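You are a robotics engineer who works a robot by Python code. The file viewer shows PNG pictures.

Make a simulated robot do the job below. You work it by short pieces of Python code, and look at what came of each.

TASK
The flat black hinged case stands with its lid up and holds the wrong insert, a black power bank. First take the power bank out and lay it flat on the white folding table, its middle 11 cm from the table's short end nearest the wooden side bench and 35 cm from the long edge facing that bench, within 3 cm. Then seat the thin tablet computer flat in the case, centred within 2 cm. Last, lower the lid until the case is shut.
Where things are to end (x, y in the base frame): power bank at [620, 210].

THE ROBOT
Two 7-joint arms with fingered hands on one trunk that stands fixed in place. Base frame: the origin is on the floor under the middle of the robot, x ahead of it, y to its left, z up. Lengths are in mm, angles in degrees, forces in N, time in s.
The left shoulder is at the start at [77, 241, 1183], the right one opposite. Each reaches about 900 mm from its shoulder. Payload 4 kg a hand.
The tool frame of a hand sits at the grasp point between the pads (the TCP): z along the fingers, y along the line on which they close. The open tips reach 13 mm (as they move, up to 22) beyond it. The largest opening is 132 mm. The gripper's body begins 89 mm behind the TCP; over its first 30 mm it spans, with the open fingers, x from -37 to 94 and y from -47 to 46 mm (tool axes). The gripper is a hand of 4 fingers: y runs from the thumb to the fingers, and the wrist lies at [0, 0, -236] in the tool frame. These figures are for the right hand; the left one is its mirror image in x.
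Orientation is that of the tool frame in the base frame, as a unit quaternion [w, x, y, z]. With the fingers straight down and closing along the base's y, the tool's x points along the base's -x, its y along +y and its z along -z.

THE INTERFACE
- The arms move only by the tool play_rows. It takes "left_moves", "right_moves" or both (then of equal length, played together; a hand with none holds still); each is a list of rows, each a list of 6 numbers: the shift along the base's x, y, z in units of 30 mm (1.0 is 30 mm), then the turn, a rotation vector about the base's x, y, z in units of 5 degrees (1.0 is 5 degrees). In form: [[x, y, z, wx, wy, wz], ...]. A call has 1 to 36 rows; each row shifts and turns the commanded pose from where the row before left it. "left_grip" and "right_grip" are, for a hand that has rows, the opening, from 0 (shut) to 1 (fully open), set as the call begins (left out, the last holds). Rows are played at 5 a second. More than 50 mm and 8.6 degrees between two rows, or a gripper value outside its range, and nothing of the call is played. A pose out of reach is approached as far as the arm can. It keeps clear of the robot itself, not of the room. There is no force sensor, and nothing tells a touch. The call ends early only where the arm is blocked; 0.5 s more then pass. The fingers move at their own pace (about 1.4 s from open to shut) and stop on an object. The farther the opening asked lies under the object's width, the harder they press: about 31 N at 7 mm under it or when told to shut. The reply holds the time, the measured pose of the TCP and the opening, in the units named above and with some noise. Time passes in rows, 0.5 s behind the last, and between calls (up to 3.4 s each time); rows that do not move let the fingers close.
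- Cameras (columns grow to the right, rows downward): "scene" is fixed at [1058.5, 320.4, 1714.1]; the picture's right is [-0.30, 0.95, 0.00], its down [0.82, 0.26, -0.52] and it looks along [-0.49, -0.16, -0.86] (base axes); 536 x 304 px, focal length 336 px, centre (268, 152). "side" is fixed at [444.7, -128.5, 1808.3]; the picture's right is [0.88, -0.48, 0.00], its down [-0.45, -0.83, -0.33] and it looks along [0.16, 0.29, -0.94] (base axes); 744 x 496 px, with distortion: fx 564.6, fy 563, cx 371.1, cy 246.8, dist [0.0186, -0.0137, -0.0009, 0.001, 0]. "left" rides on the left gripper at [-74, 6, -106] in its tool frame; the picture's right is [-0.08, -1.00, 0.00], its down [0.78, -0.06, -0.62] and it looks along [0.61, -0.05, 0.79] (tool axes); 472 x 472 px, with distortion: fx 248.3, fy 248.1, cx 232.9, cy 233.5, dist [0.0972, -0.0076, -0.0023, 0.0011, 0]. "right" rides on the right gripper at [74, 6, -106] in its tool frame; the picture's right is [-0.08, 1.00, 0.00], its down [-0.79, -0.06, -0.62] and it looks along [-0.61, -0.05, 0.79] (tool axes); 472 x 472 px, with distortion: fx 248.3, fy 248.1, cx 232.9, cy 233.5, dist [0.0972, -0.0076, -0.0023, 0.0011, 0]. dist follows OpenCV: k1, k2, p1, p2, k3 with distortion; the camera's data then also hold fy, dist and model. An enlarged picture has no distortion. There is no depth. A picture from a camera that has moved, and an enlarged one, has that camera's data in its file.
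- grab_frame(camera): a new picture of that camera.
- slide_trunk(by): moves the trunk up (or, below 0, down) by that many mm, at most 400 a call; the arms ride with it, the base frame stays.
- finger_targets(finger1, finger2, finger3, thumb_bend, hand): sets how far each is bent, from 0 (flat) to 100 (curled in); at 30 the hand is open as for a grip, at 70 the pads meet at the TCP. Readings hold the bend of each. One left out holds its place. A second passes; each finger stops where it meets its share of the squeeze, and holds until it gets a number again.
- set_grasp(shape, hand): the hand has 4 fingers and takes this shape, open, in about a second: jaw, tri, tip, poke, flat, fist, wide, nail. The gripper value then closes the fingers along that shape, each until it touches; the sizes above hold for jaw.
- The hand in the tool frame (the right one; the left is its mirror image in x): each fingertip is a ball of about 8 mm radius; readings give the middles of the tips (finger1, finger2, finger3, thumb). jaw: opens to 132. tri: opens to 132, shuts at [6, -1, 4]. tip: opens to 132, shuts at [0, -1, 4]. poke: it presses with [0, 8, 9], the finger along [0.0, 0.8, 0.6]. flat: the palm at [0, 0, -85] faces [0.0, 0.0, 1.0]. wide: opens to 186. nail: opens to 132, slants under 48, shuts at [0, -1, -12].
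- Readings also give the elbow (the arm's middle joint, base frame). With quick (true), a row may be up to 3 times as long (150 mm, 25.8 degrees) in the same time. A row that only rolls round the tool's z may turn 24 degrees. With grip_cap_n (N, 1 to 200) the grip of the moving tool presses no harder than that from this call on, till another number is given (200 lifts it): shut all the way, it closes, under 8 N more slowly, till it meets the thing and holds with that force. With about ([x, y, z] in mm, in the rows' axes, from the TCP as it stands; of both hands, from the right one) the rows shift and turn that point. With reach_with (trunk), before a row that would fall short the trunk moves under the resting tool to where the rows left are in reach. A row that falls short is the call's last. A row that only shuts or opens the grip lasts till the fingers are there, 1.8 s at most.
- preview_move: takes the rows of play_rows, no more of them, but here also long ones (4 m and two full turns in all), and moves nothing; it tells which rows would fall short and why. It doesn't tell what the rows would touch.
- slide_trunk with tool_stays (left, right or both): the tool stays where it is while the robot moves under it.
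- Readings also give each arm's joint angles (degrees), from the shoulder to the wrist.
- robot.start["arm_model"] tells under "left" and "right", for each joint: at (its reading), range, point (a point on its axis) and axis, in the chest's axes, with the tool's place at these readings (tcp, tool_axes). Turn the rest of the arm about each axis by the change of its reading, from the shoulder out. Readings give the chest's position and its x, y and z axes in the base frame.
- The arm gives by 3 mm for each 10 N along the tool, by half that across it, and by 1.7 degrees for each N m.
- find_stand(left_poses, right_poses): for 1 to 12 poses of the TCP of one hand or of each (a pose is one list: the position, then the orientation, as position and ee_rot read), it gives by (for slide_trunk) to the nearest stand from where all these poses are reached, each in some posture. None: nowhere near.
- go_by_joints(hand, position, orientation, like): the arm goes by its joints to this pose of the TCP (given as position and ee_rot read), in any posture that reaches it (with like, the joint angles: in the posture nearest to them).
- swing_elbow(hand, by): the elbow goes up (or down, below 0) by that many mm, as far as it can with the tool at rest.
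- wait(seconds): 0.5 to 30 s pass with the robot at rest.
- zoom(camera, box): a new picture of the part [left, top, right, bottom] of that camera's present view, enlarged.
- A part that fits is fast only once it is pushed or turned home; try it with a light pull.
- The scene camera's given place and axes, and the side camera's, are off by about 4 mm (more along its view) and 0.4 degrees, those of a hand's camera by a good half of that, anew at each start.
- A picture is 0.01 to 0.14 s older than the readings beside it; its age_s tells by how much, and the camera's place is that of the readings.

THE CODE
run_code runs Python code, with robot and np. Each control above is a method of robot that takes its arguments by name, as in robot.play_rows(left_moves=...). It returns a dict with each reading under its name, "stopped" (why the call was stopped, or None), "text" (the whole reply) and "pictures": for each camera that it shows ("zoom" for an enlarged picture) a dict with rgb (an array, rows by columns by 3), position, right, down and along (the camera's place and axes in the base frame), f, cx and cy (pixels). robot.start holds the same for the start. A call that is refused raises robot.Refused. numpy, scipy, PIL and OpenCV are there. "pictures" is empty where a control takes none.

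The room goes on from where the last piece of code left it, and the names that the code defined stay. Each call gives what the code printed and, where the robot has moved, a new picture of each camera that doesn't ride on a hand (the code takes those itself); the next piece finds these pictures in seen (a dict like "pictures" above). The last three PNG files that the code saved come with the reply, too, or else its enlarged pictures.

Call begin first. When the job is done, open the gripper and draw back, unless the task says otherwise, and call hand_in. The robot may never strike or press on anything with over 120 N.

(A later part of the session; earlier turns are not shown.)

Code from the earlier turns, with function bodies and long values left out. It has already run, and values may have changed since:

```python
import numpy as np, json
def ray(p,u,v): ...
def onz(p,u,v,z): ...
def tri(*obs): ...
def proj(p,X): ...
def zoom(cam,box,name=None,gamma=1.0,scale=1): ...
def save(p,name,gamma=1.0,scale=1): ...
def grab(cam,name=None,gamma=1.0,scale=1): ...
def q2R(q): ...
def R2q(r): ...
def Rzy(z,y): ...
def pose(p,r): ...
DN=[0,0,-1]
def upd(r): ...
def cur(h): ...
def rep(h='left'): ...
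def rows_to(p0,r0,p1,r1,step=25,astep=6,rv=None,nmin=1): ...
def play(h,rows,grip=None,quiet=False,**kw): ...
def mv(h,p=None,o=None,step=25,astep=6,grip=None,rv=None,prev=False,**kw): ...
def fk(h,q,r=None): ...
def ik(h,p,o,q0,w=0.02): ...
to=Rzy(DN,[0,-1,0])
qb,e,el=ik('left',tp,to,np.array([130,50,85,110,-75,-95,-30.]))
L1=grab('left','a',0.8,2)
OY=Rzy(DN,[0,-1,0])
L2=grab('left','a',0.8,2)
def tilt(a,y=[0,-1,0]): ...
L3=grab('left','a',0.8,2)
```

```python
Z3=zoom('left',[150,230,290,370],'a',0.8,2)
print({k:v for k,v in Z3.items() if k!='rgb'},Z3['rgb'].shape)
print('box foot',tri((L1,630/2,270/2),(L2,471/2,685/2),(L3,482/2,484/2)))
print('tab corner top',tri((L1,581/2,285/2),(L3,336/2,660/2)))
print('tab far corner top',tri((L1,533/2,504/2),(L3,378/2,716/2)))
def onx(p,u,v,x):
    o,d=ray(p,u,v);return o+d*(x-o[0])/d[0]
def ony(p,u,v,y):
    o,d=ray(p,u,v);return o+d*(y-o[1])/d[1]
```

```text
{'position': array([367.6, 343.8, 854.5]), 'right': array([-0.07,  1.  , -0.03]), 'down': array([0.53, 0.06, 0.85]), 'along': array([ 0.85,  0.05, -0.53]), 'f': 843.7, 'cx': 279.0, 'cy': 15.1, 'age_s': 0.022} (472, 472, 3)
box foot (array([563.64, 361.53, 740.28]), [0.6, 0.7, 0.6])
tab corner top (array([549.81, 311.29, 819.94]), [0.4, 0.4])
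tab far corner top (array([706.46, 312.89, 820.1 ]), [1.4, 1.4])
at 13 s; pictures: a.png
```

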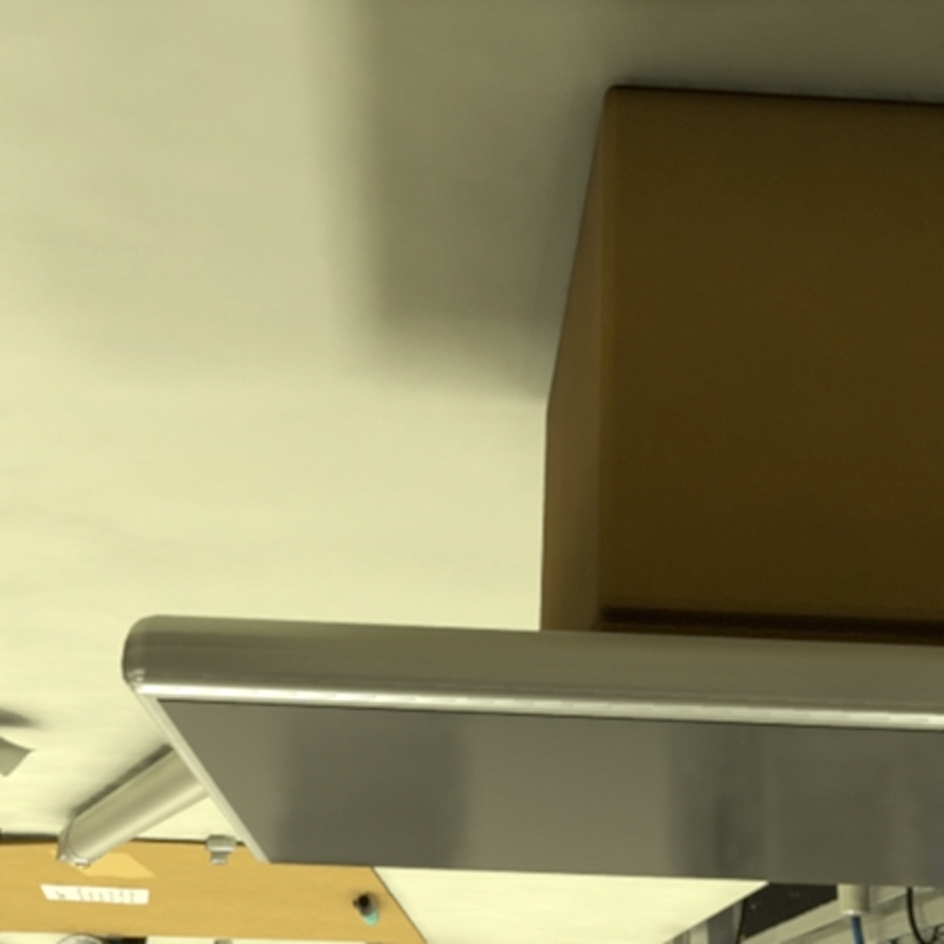

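```python
for v in (623,640,690,698,710): print(v,onx(Z3,200,v/2,550))
print(onz(Z3,605/2,88/2,740),onz(Z3,547/2,408/2,740))
def mvs(h,p=None,o=None,step=25,astep=6,grip=None,rv=None,**kw):
    p0,r0=cur(h)
    rows=rows_to(p0,r0,p0 if p is None else p,r0 if o is None else o,step,astep,rv)
    pr=rows_to(p0,r0,p0 if p is None else p,r0 if o is None else o,30,7,rv)
    t=robot.preview_move(**{h+'_moves':pr[:36]})['text']
    if 'every row is in reach' not in t: 
        print(t);raise RuntimeError('short')
    return play(h,rows,grip,**kw)
mvs('left',[480,300,830],tilt(8))
mvs('left',[520,130,830],tilt(10))
L4=grab('left','a',0.6,2)
mvs('left',[520,60,800],tilt(12))
L5=grab('left','b',0.6,2)
```

```text
623 [550.   339.08 813.68]
640 [550.   339.21 815.38]
690 [550.   339.58 820.28]
698 [550.   339.64 821.05]
710 [550.   339.73 822.2 ]
[563.38 360.85 740.  ] [690.04 361.28 740.  ]
left t 14.1 pos [479.  299.6 832.1] y [0.002, -1.0, -0.004] z [0.14, 0.004, -0.99] gap 131.7 stopped None
   joints [127.2, 74.8, 77.5, 137.3, -95.0, -83.8, -27.4] elbow [274.2, 568.6, 1077.8] bend [30.0, 30.0, 30.0, 30.0] tips [[-23.2, 74.3, 5.0], [0.7, 74.1, 5.0], [23.0, 74.1, 4.8], [-0.1, -76.2, 4.6]]
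left t 16.0 pos [521.1 130.6 827.3] y [-0.006, -1.0, 0.001] z [0.173, -0.003, -0.985] gap 131.7 stopped None
   joints [126.3, 40.7, 77.9, 128.6, -96.0, -80.5, -1.9] elbow [431.8, 440.9, 1109.9] bend [30.0, 30.0, 30.0, 30.0] tips [[-23.2, 74.3, 5.0], [0.7, 74.1, 5.0], [23.0, 74.1, 4.8], [-0.1, -76.2, 4.6]]
left t 17.3 pos [519.4  61.2 800.1] y [-0.002, -1.0, -0.0] z [0.209, -0.0, -0.978] gap 131.7 stopped None
   joints [122.4, 27.5, 77.4, 124.4, -101.6, -80.3, 8.4] elbow [472.0, 371.3, 1091.6] bend [30.0, 30.0, 30.0, 30.0] tips [[-23.2, 74.3, 5.0], [0.7, 74.1, 5.0], [23.0, 74.1, 4.8], [-0.1, -76.2, 4.6]]
at 17 s; pictures: scene, side, a.png, b.png
```

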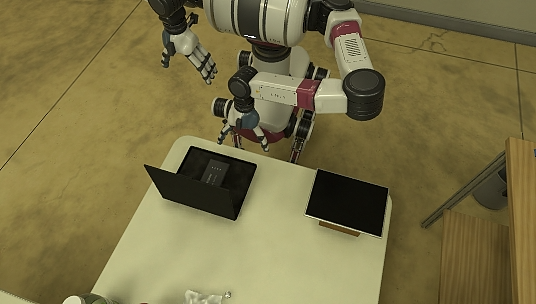

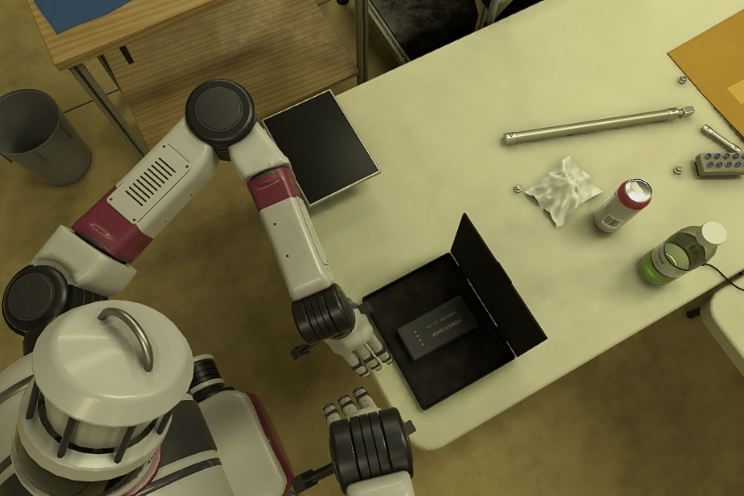

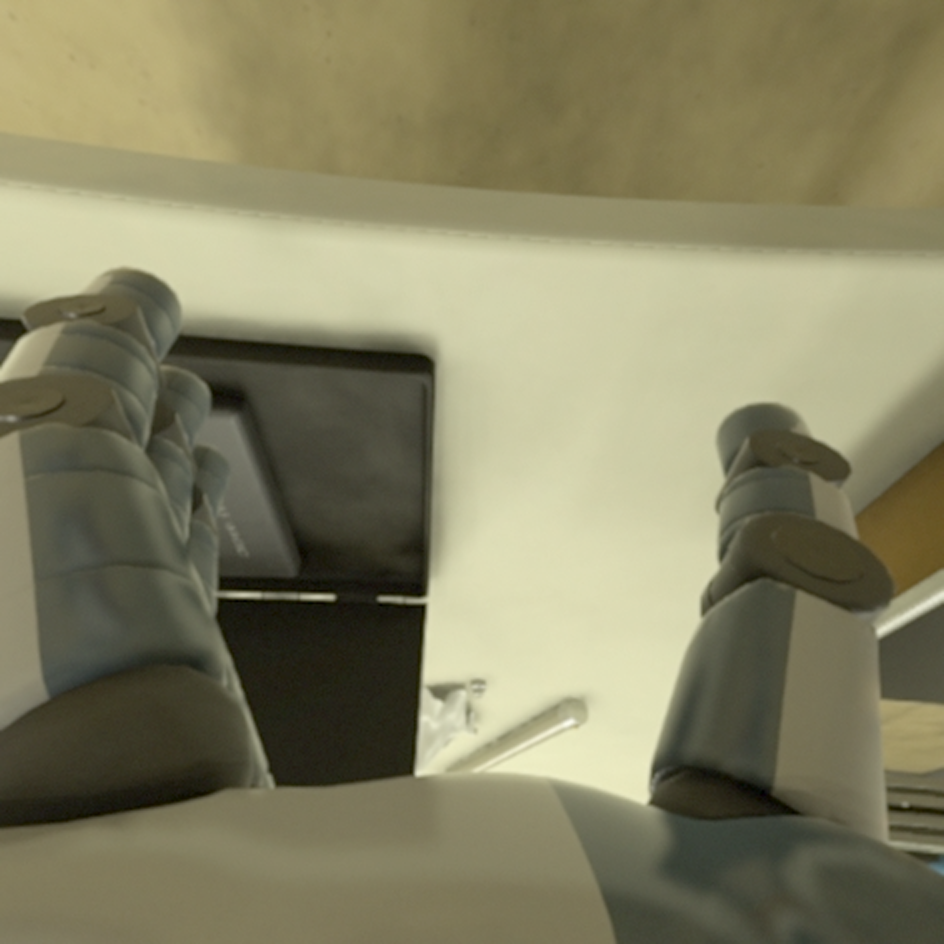

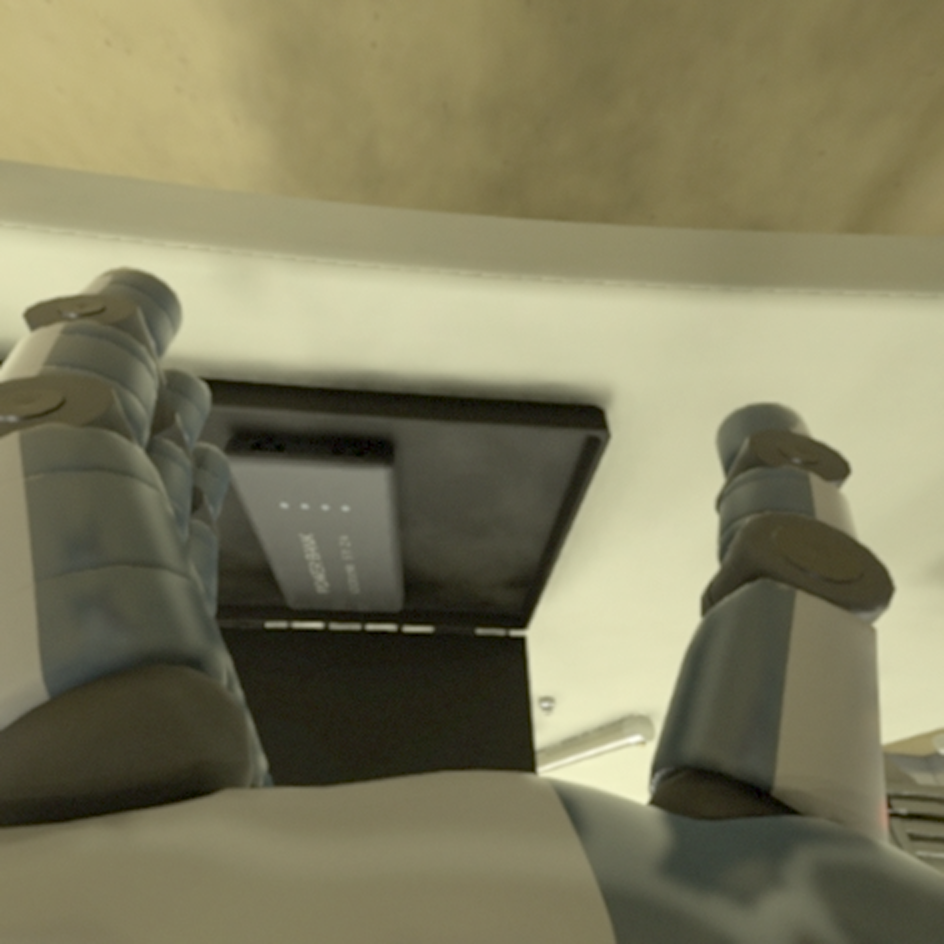

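```python
Z5a=zoom('left',[220,185,350,325],'a',0.5,2)
Z5b=zoom('left',[95,190,225,325],'b',0.5,2)
for p in ([440,-300,995],[480,-330,950]):
    mv('right',p,prev=True)
```

```text
every row is in reach
right fingertips at the last pose, as now bent (base frame): [[417.0, -226.0, 990.0], [440.0, -226.0, 990.0], [463.0, -226.0, 990.0], [440.0, -375.0, 991.0]]
every row is in reach
right fingertips at the last pose, as now bent (base frame): [[457.0, -256.0, 945.0], [480.0, -256.0, 945.0], [503.0, -256.0, 945.0], [480.0, -405.0, 946.0]]
at 17 s; pictures: scene, side, a.png, b.png
```

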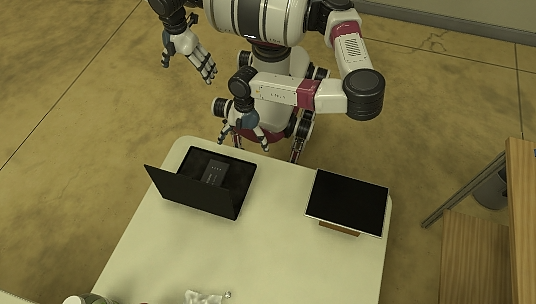

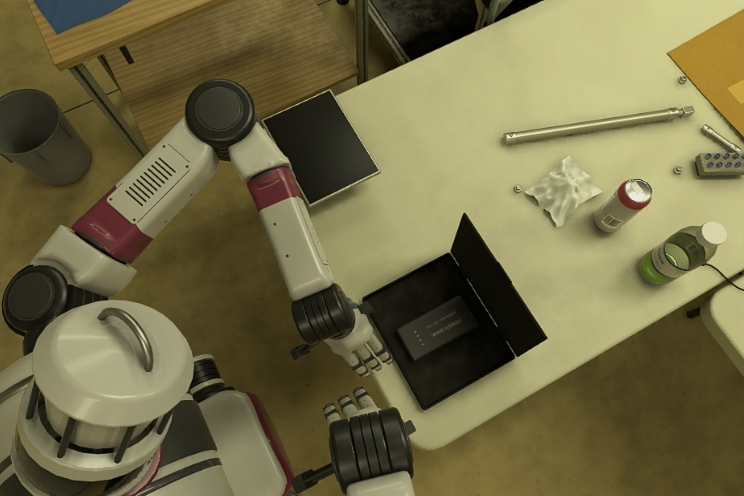

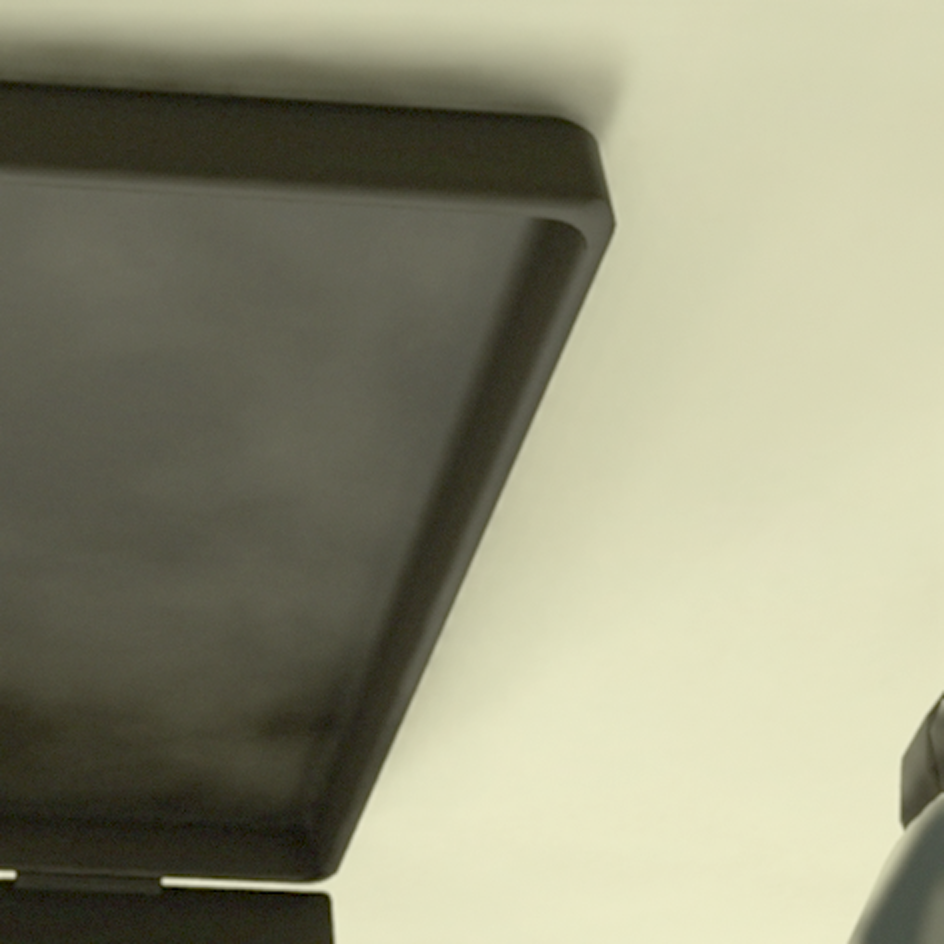

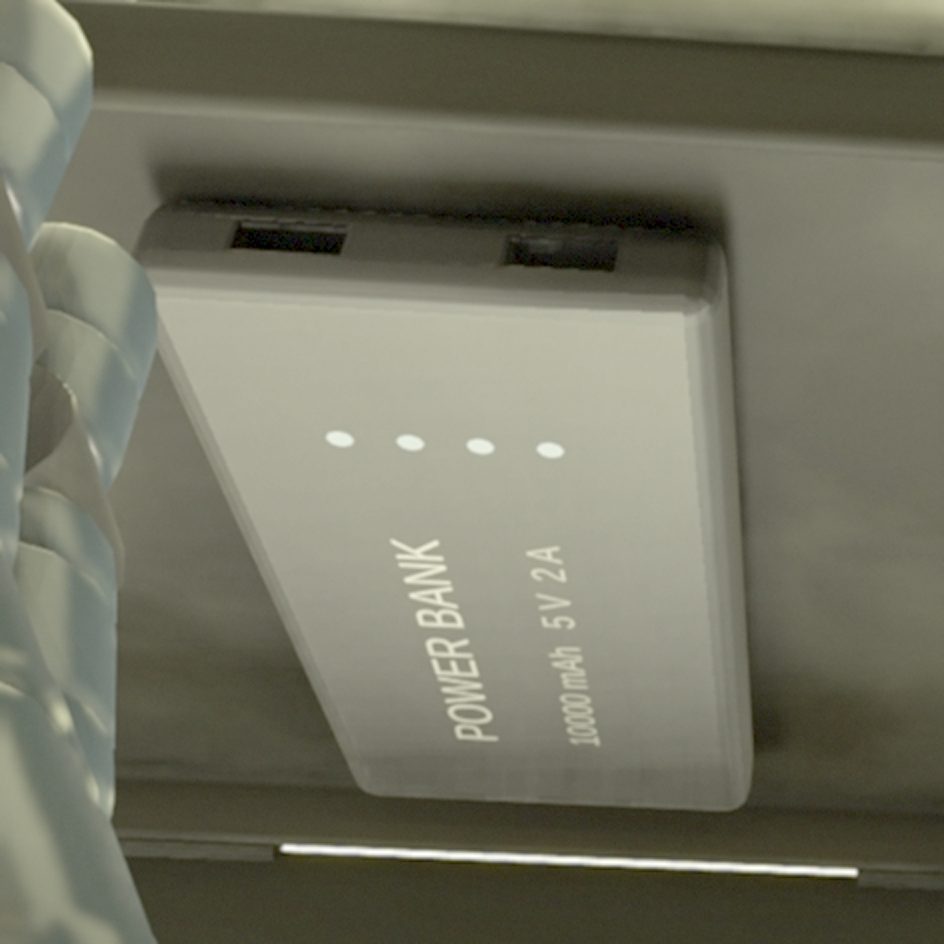

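```python
mvs('right',[450,-330,990])
mvs('left',[560,30,850],OY)
mvs('left',[640,0,850],OY)
L6=grab('left','a',0.6,2)
Z6=zoom('left',[130,90,330,290],'b',0.6,2)
```

```text
right t 19.4 pos [ 450.3 -329.8  990.3] y [0.002, 1.0, 0.002] z [0.0, 0.002, -1.0] gap 131.6 stopped None
   joints [158.8, 73.9, 75.5, 126.8, 116.5, 104.6, 144.9] elbow [253.2, -561.3, 1132.2] bend [30.0, 30.0, 30.0, 30.0] tips [[23.2, 74.4, 5.1], [-0.1, 74.0, 5.0], [-22.7, 74.0, 4.7], [-0.2, -74.7, 2.9]]
left t 20.5 pos [559.5  31.7 849.1] y [-0.002, -1.0, -0.002] z [0.0, 0.002, -1.0] gap 131.7 stopped None
   joints [125.7, 21.6, 83.1, 104.4, -81.3, -84.9, -8.2] elbow [483.3, 336.7, 1106.7] bend [30.0, 30.0, 30.0, 30.0] tips [[-23.2, 74.3, 5.0], [0.7, 74.1, 5.0], [23.0, 74.1, 4.8], [-0.1, -76.2, 4.6]]
left t 21.8 pos [639.5   0.4 849.3] y [-0.002, -1.0, -0.006] z [-0.002, 0.006, -1.0] gap 131.7 stopped None
   joints [123.2, 12.0, 83.5, 81.2, -81.4, -86.9, -21.5] elbow [496.7, 285.0, 1101.1] bend [30.0, 30.0, 30.0, 30.0] tips [[-23.2, 74.3, 5.0], [0.7, 74.1, 5.0], [23.0, 74.1, 4.8], [-0.1, -76.2, 4.6]]
at 22 s; pictures: scene, side, a.png, b.png
```

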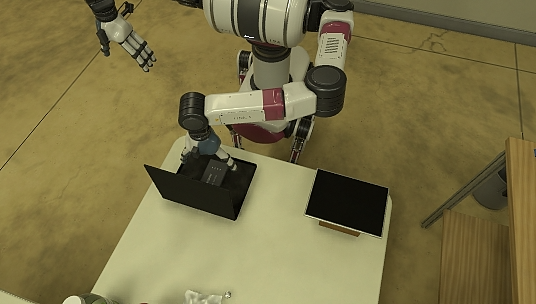

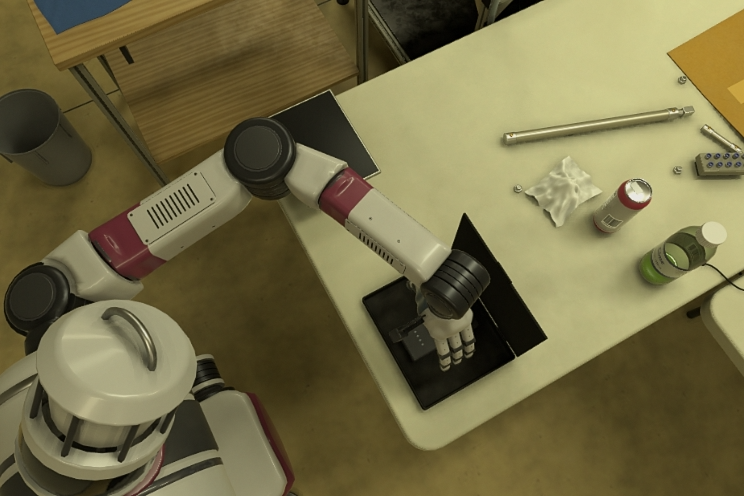

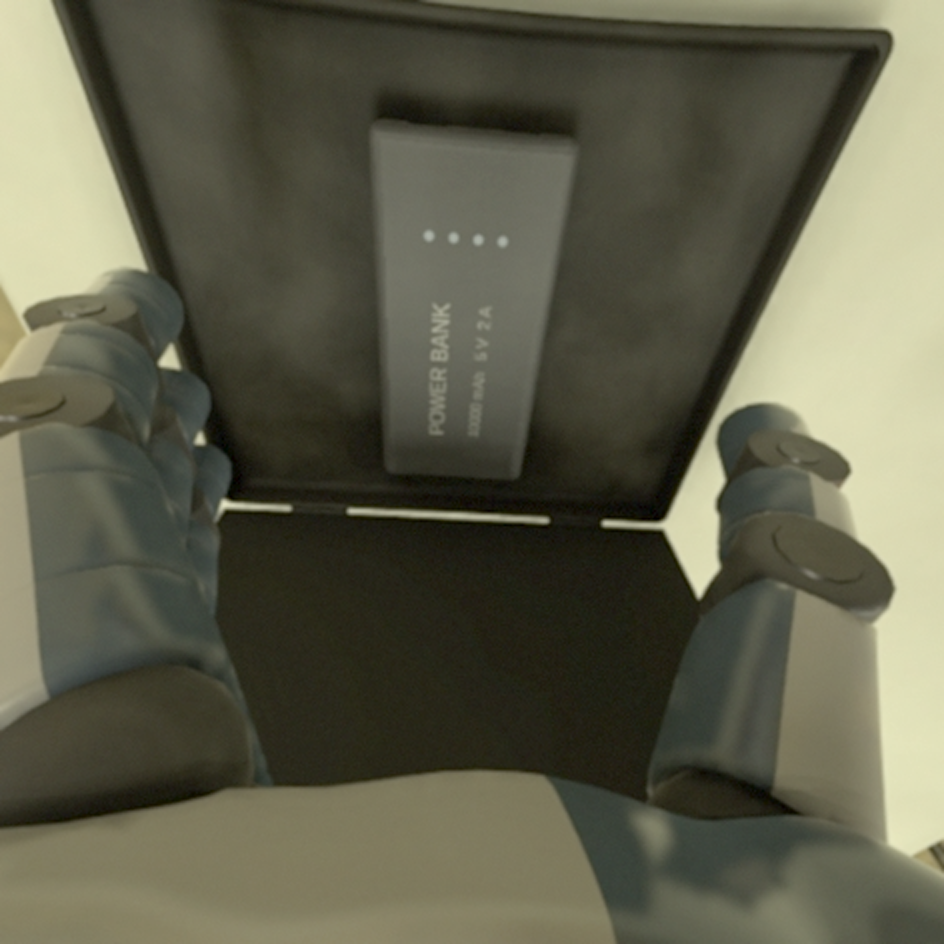

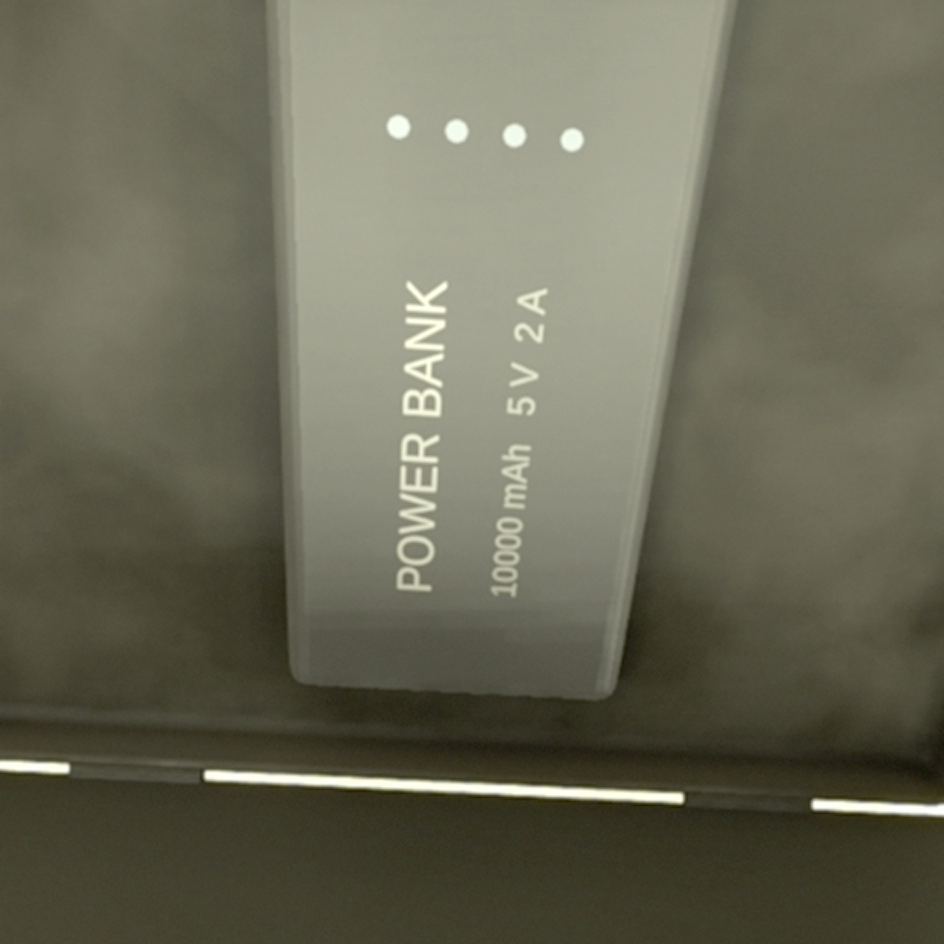

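```python
h=lambda p,u,v:(p,u/2,v/2)
for a,b in zip([(340,439),(410,443),(480,446),(550,450)],[(398,127),(456,131),(514,135),(571,139)]):
    print('dot',tri(h(Z5b,*a),h(Z6,*b)))
print('hinge gap ends',tri(h(Z5b,280,849),h(Z6,204,776)),tri(h(Z5b,857,873),h(Z6,684,798)))
print('rim corner',tri(h(Z5a,600,212),h(L6,883,40),h(L4,430,372)))
print('front wall foot',onz(*h(Z5a,300,98),740),onz(*h(Z5b,500,33),740))
for v in (98,185,190,203): print('front wall',v,onx(*h(Z5a,300,v),558))
for uv in [(370,122),(580,138),(520,478),(385,472)]: print('pb',onz(*h(L6,*uv),756))
for uv in [(272,10),(733,10),(290,660),(618,680),(450,690)]: print('pb',onz(*h(Z6,*uv),756))
for v in (218,295,304): print('pb front',v,onx(*h(Z5b,420,v),587))
```

```text
dot (array([615.37, -13.38, 757.42]), [0.1, 0.1])
dot (array([615.25,  -4.38, 757.52]), [0.1, 0.1])
dot (array([615.16,   4.63, 757.45]), [0.0, 0.0])
dot (array([615.08,  13.6 , 757.5 ]), [0.1, 0.1])
hinge gap ends (array([757.99, -53.42, 754.98]), [0.0, 0.0]) (array([756.92,  57.12, 755.12]), [0.1, 0.1])
rim corner (array([558.5 , 118.11, 753.34]), [1.1, 0.4, 0.9])
front wall foot [557.75  84.44 740.  ] [559.3   11.18 740.  ]
front wall 98 [558.    84.5  739.72]
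front wall 185 [558.    83.76 754.14]
front wall 190 [558.    83.72 754.93]
front wall 203 [558.    83.62 756.96]
pb [584.64 -33.02 756.  ]
pb [583.72  35.1  756.  ]
pb [727.31  36.88 756.  ]
pb [728.33 -32.67 756.  ]
pb [600.87 -32.6  756.  ]
pb [595.74  35.47 756.  ]
pb [722.29 -32.9  756.  ]
pb [722.67  36.7  756.  ]
pb [727.97   1.11 756.  ]
pb front 218 [587.    -1.39 743.69]
pb front 295 [587.     1.22 755.82]
pb front 304 [587.     1.51 757.18]
at 22 s; pictures: none, as the robot has not moved
```

```python
Z=[[0.]*6]
for g in (0.45,0.52,0.6,0.68):
    play('left',Z,grip=g)
```

```text
left t 23.9 pos [639.1   0.4 849. ] y [-0.002, -1.0, -0.004] z [0.002, 0.004, -1.0] gap 53.9 stopped None
   joints [123.1, 12.0, 83.5, 81.4, -81.6, -86.6, -21.4] elbow [496.7, 285.0, 1101.1] bend [53.0, 53.0, 53.0, 54.0] tips [[-23.4, 34.6, 5.0], [0.2, 35.1, 5.1], [23.0, 35.0, 5.6], [-0.4, -35.7, 2.9]]
left t 24.6 pos [639.1   0.4 849. ] y [-0.002, -1.0, -0.004] z [0.002, 0.004, -1.0] gap 67.1 stopped None
   joints [123.1, 12.0, 83.5, 81.4, -81.6, -86.6, -21.4] elbow [496.7, 285.0, 1101.1] bend [49.0, 49.0, 49.0, 50.0] tips [[-22.9, 41.6, 5.4], [0.7, 41.6, 5.0], [23.2, 41.9, 5.4], [-0.2, -43.3, 2.5]]
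left t 25.4 pos [639.1   0.4 849. ] y [-0.002, -1.0, -0.004] z [0.002, 0.004, -1.0] gap 77.4 stopped None
   joints [123.1, 12.0, 83.5, 81.4, -81.6, -86.6, -21.4] elbow [496.7, 285.0, 1101.1] bend [46.0, 46.0, 46.0, 47.0] tips [[-23.2, 47.1, 5.5], [0.2, 47.2, 4.1], [23.4, 47.3, 4.9], [0.5, -49.2, 3.3]]
left t 26.4 pos [639.1   0.4 849. ] y [-0.002, -1.0, -0.004] z [0.002, 0.004, -1.0] gap 87.3 stopped None
   joints [123.1, 12.0, 83.5, 81.4, -81.6, -86.6, -21.4] elbow [496.7, 285.0, 1101.1] bend [43.0, 43.0, 43.0, 44.0] tips [[-23.1, 52.1, 4.9], [0.4, 51.7, 5.5], [22.3, 51.7, 4.0], [-0.4, -53.9, 3.6]]
at 26 s; pictures: scene, side
```

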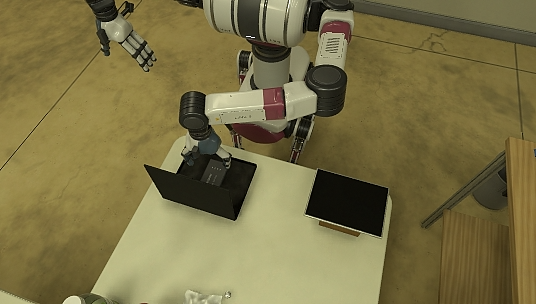

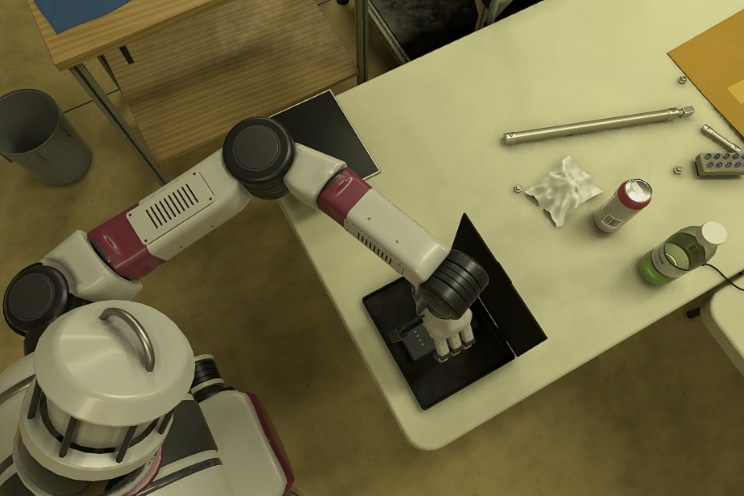

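```python
mvs('left',[657,0.5,790],OY,step=15)
mvs('left',[657,0.5,765],OY,step=8)
mvs('left',[657,0.5,757],OY,step=4)
L7=grab('left','a',0.6,2)
```

```text
left t 27.9 pos [658.3  -1.5 790.4] y [-0.002, -1.0, 0.004] z [0.002, -0.004, -1.0] gap 87.3 stopped None
   joints [117.5, 10.3, 80.6, 76.3, -85.3, -81.8, -24.6] elbow [498.8, 273.4, 1067.0] bend [43.0, 43.0, 43.0, 44.0] tips [[-23.1, 52.1, 4.9], [0.4, 51.7, 5.5], [22.3, 51.7, 4.0], [-0.4, -53.9, 3.6]]
left t 29.1 pos [657.6   2.3 766.2] y [0.004, -1.0, -0.002] z [-0.004, 0.002, -1.0] gap 87.3 stopped None
   joints [115.9, 10.2, 78.7, 76.0, -86.1, -79.6, -24.3] elbow [499.3, 269.8, 1059.6] bend [43.0, 43.0, 43.0, 44.0] tips [[-23.1, 52.1, 4.9], [0.4, 51.7, 5.5], [22.3, 51.7, 4.0], [-0.4, -53.9, 3.6]]
left t 30.4 pos [657.    0.5 756.6] y [-0.002, -1.0, 0.008] z [-0.002, -0.008, -1.0] gap 87.3 stopped None
   joints [114.5, 10.0, 79.2, 75.7, -87.2, -79.2, -24.7] elbow [499.0, 270.5, 1050.0] bend [43.0, 43.0, 43.0, 44.0] tips [[-23.1, 52.4, 5.2], [0.5, 53.5, 5.1], [22.9, 52.6, 5.2], [-0.4, -53.9, 3.6]]
at 30 s; pictures: scene, side, a.png
```

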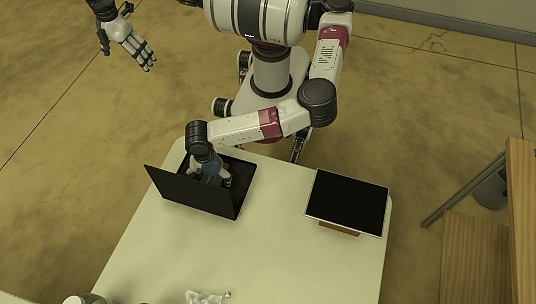

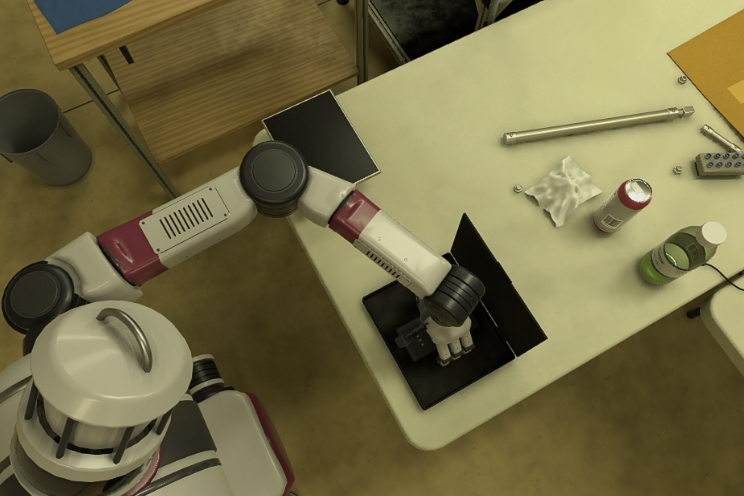

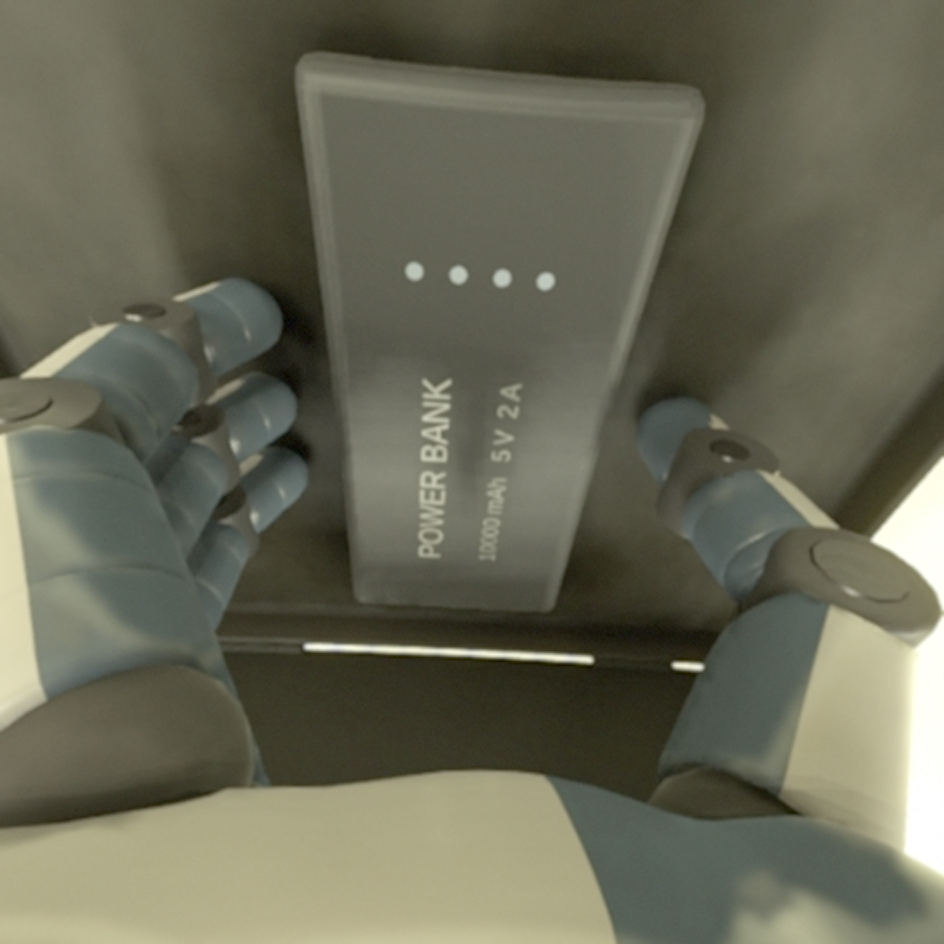

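```python
play('left',Z*3,grip=0.3,grip_cap_n=22)
play('left',Z*2)
L8=grab('left','a',0.6,2)
play('left',[[0,0,4/30,0,0,0]]*5)
L9=grab('left','b',0.6,2)
```

```text
left t 31.7 pos [656.8   0.5 757.1] y [-0.004, -1.0, 0.008] z [-0.002, -0.008, -1.0] gap 64.1 stopped None
   joints [114.5, 10.1, 79.3, 75.8, -87.3, -79.2, -24.7] elbow [499.0, 270.5, 1050.0] bend [52.0, 52.0, 52.0, 50.0] tips [[-22.7, 38.5, 4.4], [0.5, 37.7, 5.4], [23.3, 38.0, 5.0], [0.3, -43.8, 3.7]]
left t 32.2 pos [656.8   0.3 757.1] y [-0.004, -1.0, 0.01] z [-0.002, -0.01, -1.0] gap 64.2 stopped None
   joints [114.5, 10.1, 79.3, 75.7, -87.2, -79.2, -24.8] elbow [499.0, 270.5, 1050.0] bend [52.0, 52.0, 52.0, 49.0] tips [[-22.7, 38.5, 4.4], [0.5, 37.7, 5.4], [23.3, 38.0, 5.0], [0.3, -43.8, 3.7]]
left t 33.6 pos [657.   -0.1 777.4] y [-0.004, -1.0, 0.004] z [-0.0, -0.004, -1.0] gap 63.6 stopped None
   joints [116.5, 10.2, 79.6, 76.2, -85.7, -80.6, -24.6] elbow [499.4, 270.8, 1064.8] bend [52.0, 52.0, 52.0, 49.0] tips [[-22.7, 38.5, 4.4], [0.5, 37.7, 5.4], [23.3, 38.0, 5.0], [0.3, -43.8, 3.7]]
at 34 s; pictures: scene, side, a.png, b.png
```

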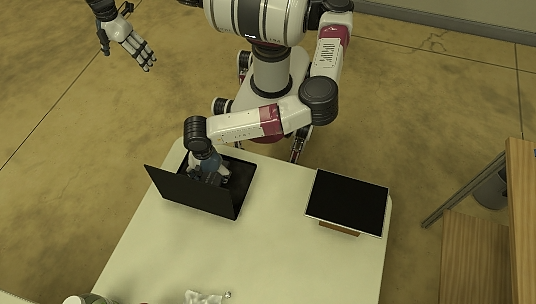

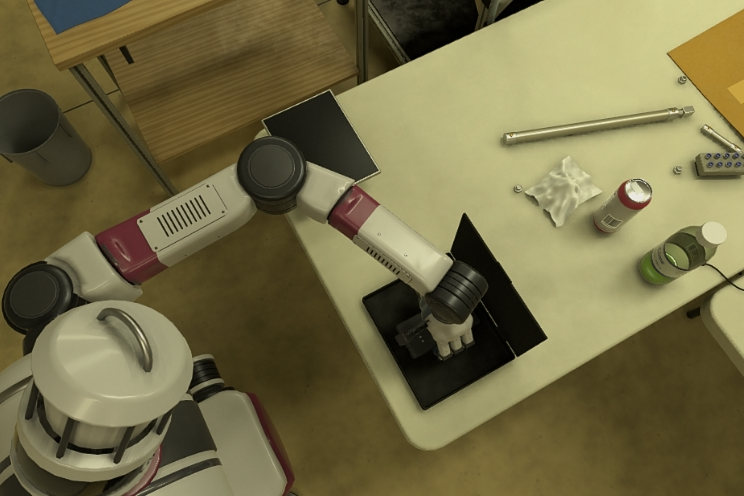

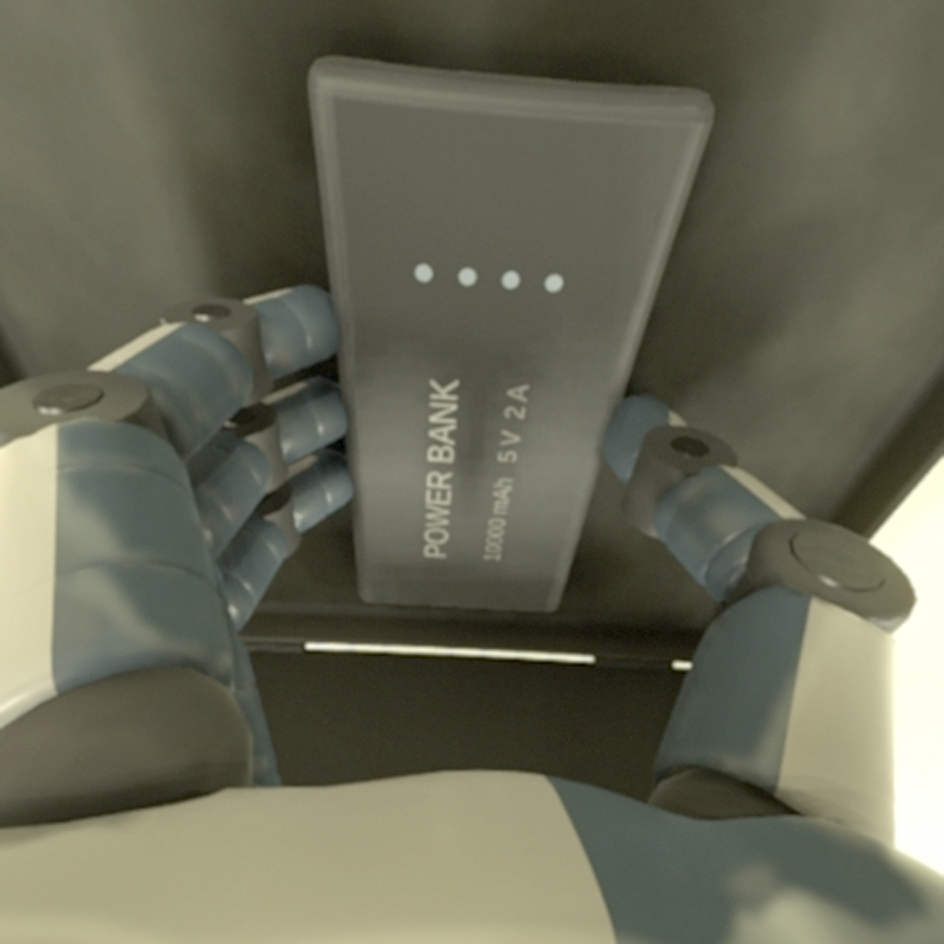

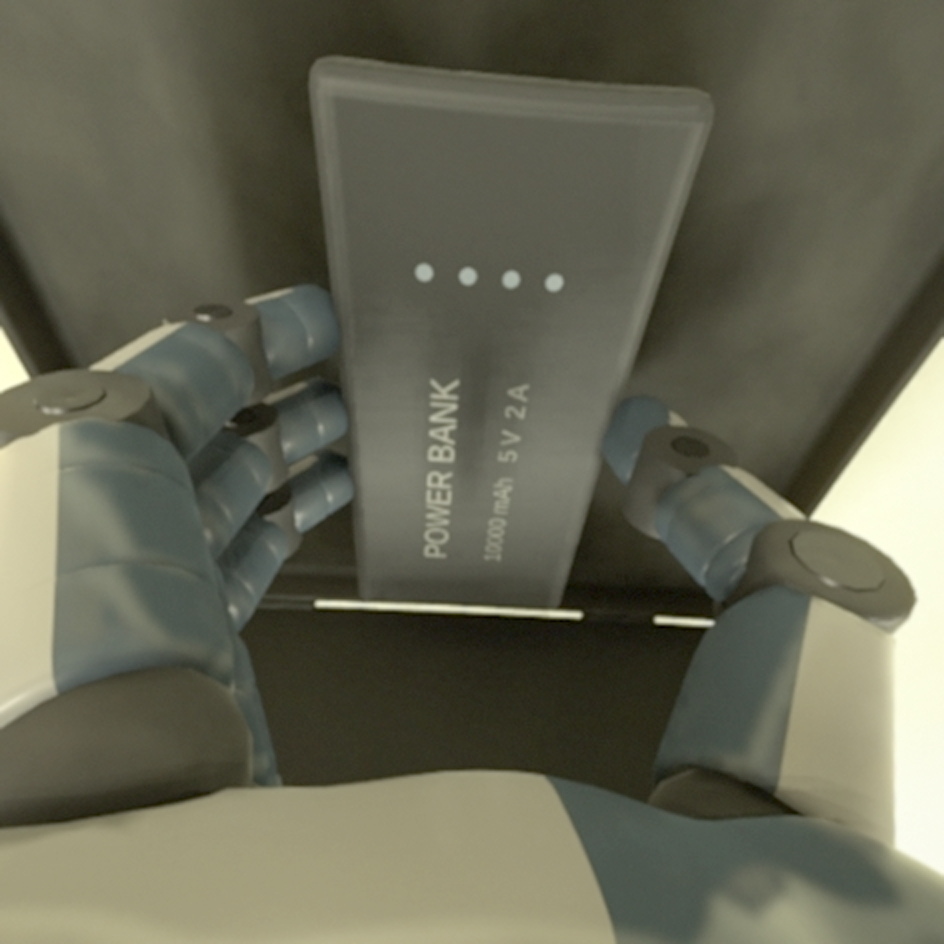

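```python
mvs('left',[640,0,800],OY,step=10)
mvs('left',[620,207,800],OY,step=15)
mvs('left',[620,207,768],OY,step=8)
L10=grab('left','a',0.8,2)
for uv in [(424,272),(555,283)]:
    o,d=ray(L10,uv[0]/2,uv[1]/2);print(onz(L10,uv[0]/2,uv[1]/2,cur('left')[0][2]+0.4))
```

```text
left t 34.7 pos [638.9  -0.8 798.1] y [0.006, -1.0, -0.008] z [-0.002, 0.008, -1.0] gap 63.6 stopped None
   joints [118.5, 11.7, 81.0, 81.5, -85.2, -82.8, -20.5] elbow [500.9, 277.6, 1074.3] bend [52.0, 52.0, 52.0, 49.0] tips [[-22.7, 38.5, 4.4], [0.5, 37.7, 5.4], [23.3, 38.0, 5.0], [0.3, -43.8, 3.7]]
left t 37.9 pos [620.2 207.4 800.9] y [0.002, -1.0, 0.0] z [0.004, 0.0, -1.0] gap 63.6 stopped None
   joints [121.9, 43.6, 77.6, 101.9, -86.7, -81.4, -32.4] elbow [424.4, 455.0, 1084.2] bend [52.0, 52.0, 52.0, 49.0] tips [[-22.7, 38.5, 4.4], [0.5, 37.7, 5.4], [23.3, 38.0, 5.0], [0.3, -43.8, 3.7]]
left t 39.3 pos [621.7 206.5 767.5] y [0.002, -1.0, 0.0] z [0.002, 0.0, -1.0] gap 63.6 stopped None
   joints [118.0, 42.9, 76.8, 100.9, -89.8, -78.7, -32.2] elbow [430.1, 454.7, 1065.8] bend [52.0, 52.0, 52.0, 49.0] tips [[-22.7, 38.5, 4.4], [0.5, 37.7, 5.4], [23.3, 38.0, 5.0], [0.3, -43.8, 3.7]]
[580.85 195.29 767.9 ]
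[581.02 222.37 767.9 ]
at 39 s; pictures: scene, side, a.png
```

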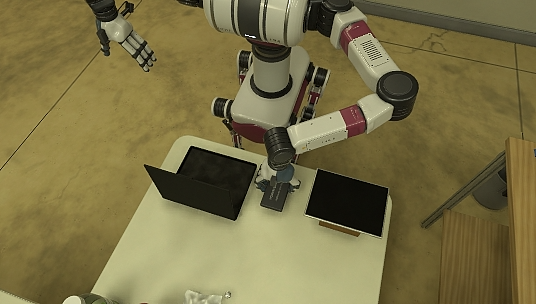

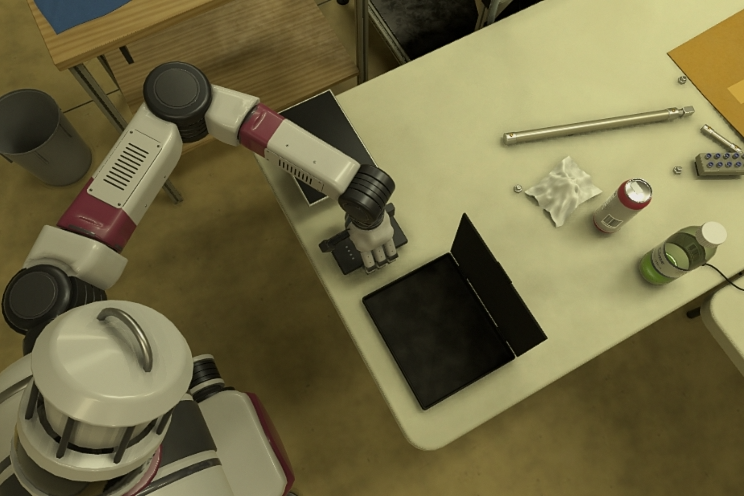

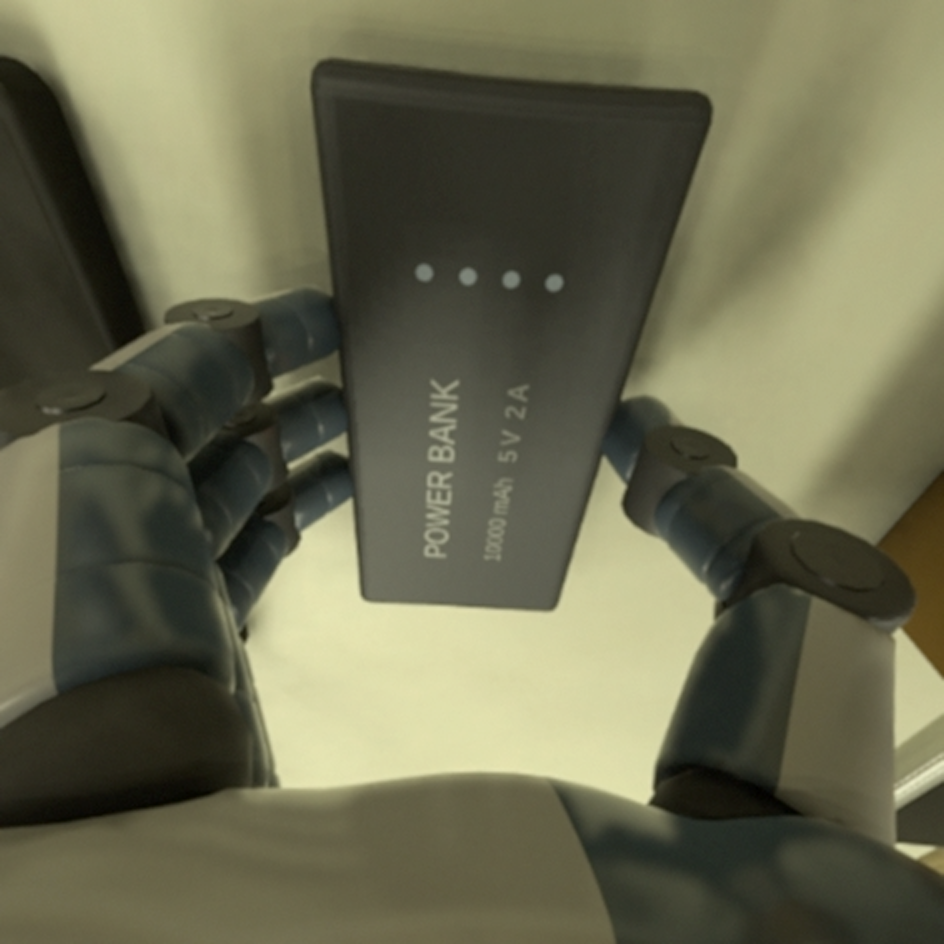

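```python
mvs('left',[620,207.5,756],OY,step=4)
mvs('left',[620,207.5,753.5],OY,step=1.5)
L11=grab('left','a',0.8,2)
```

```text
left t 40.1 pos [618.1 207.2 755.9] y [-0.008, -1.0, 0.004] z [-0.006, -0.004, -1.0] gap 63.6 stopped None
   joints [117.1, 42.8, 76.1, 100.5, -90.2, -77.6, -32.9] elbow [427.3, 453.4, 1059.4] bend [52.0, 52.0, 52.0, 49.0] tips [[-22.7, 38.5, 4.4], [0.5, 37.7, 5.4], [23.3, 38.0, 5.0], [0.3, -43.8, 3.7]]
left t 41.0 pos [621.  207.  754.3] y [-0.0, -1.0, 0.006] z [0.002, -0.006, -1.0] gap 63.6 stopped None
   joints [117.0, 42.7, 75.9, 100.3, -90.6, -77.1, -32.4] elbow [427.8, 450.6, 1059.1] bend [52.0, 52.0, 52.0, 49.0] tips [[-22.7, 38.5, 4.4], [0.5, 37.7, 5.4], [23.3, 38.0, 5.0], [0.3, -43.8, 3.7]]
at 41 s; pictures: scene, side, a.png
```

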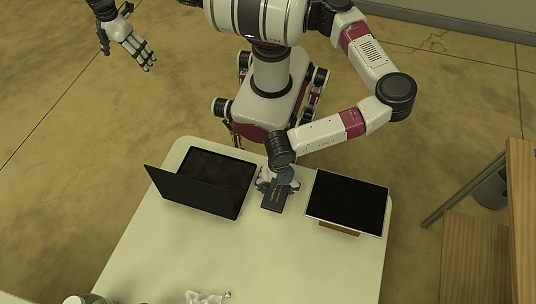

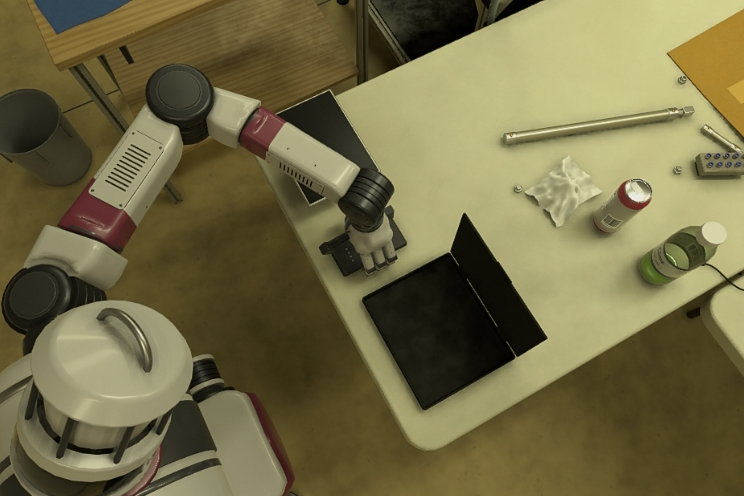

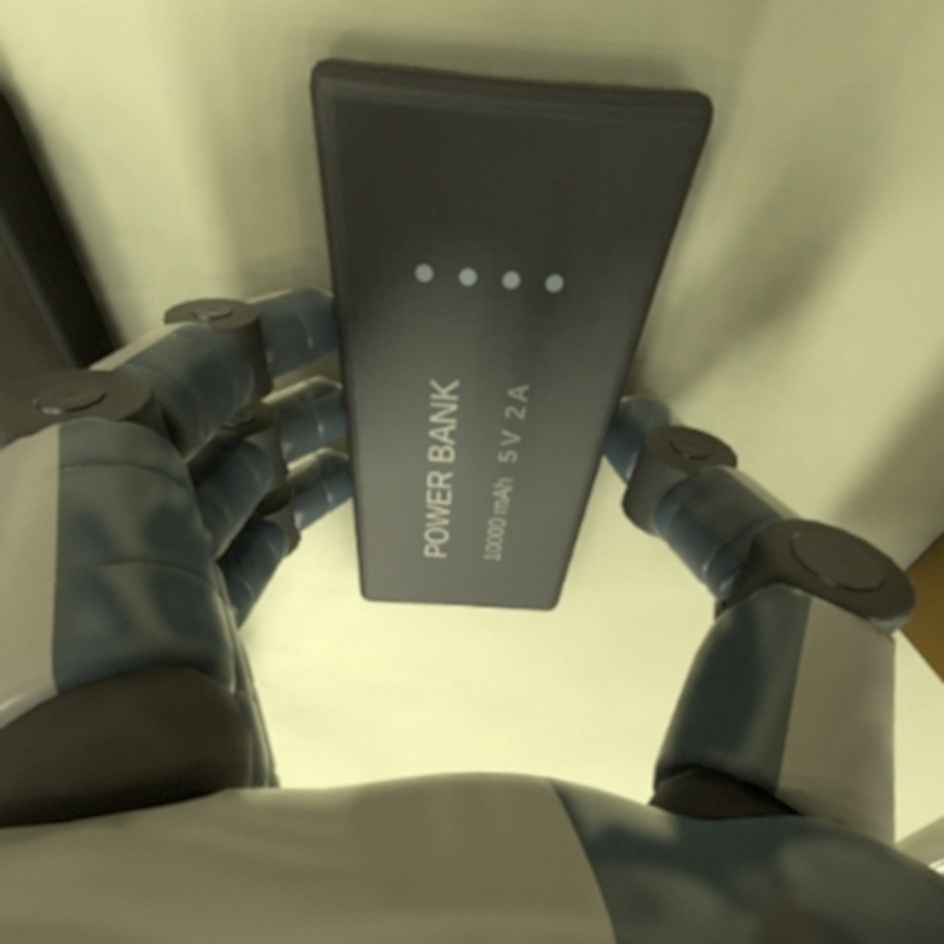

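```python
play('left',[[0,0,-0.5/30,0,0,0]])
play('left',Z*3,grip=0.64)
L12=grab('left','a',0.8,2)
play('left',[[0,0,5/30,0,0,0]]*4+[[0,0,20/30,0,0,0]]*6)
L13=grab('left','b',0.8,2)
```

```text
left t 41.3 pos [621.  207.  754.2] y [-0.002, -1.0, 0.006] z [-0.0, -0.006, -1.0] gap 63.6 stopped None
   joints [117.0, 42.7, 75.9, 100.3, -90.5, -77.1, -32.6] elbow [430.0, 450.4, 1061.5] bend [52.0, 52.0, 52.0, 49.0] tips [[-22.7, 38.5, 4.4], [0.5, 37.7, 5.4], [23.3, 38.0, 5.0], [0.3, -43.8, 3.7]]
left t 43.2 pos [621.3 207.9 753.5] y [-0.0, -1.0, 0.006] z [0.004, -0.006, -1.0] gap 86.5 stopped None
   joints [117.0, 42.8, 75.8, 100.5, -90.7, -77.0, -32.3] elbow [428.0, 451.9, 1060.0] bend [43.0, 44.0, 44.0, 43.0] tips [[-22.6, 52.2, 4.5], [-0.1, 51.3, 4.9], [23.0, 50.4, 5.3], [0.3, -51.8, 4.1]]
left t 45.7 pos [620.3 207.  893.6] y [-0.0, -1.0, 0.004] z [0.004, -0.004, -1.0] gap 83.5 stopped None
   joints [128.3, 43.3, 83.3, 100.3, -79.8, -90.9, -33.4] elbow [420.6, 456.6, 1118.8] bend [44.0, 44.0, 45.0, 45.0] tips [[-23.0, 49.8, 4.8], [-0.3, 50.3, 5.2], [23.0, 50.4, 5.3], [0.3, -51.8, 4.1]]
at 46 s; pictures: scene, side, a.png, b.png
```

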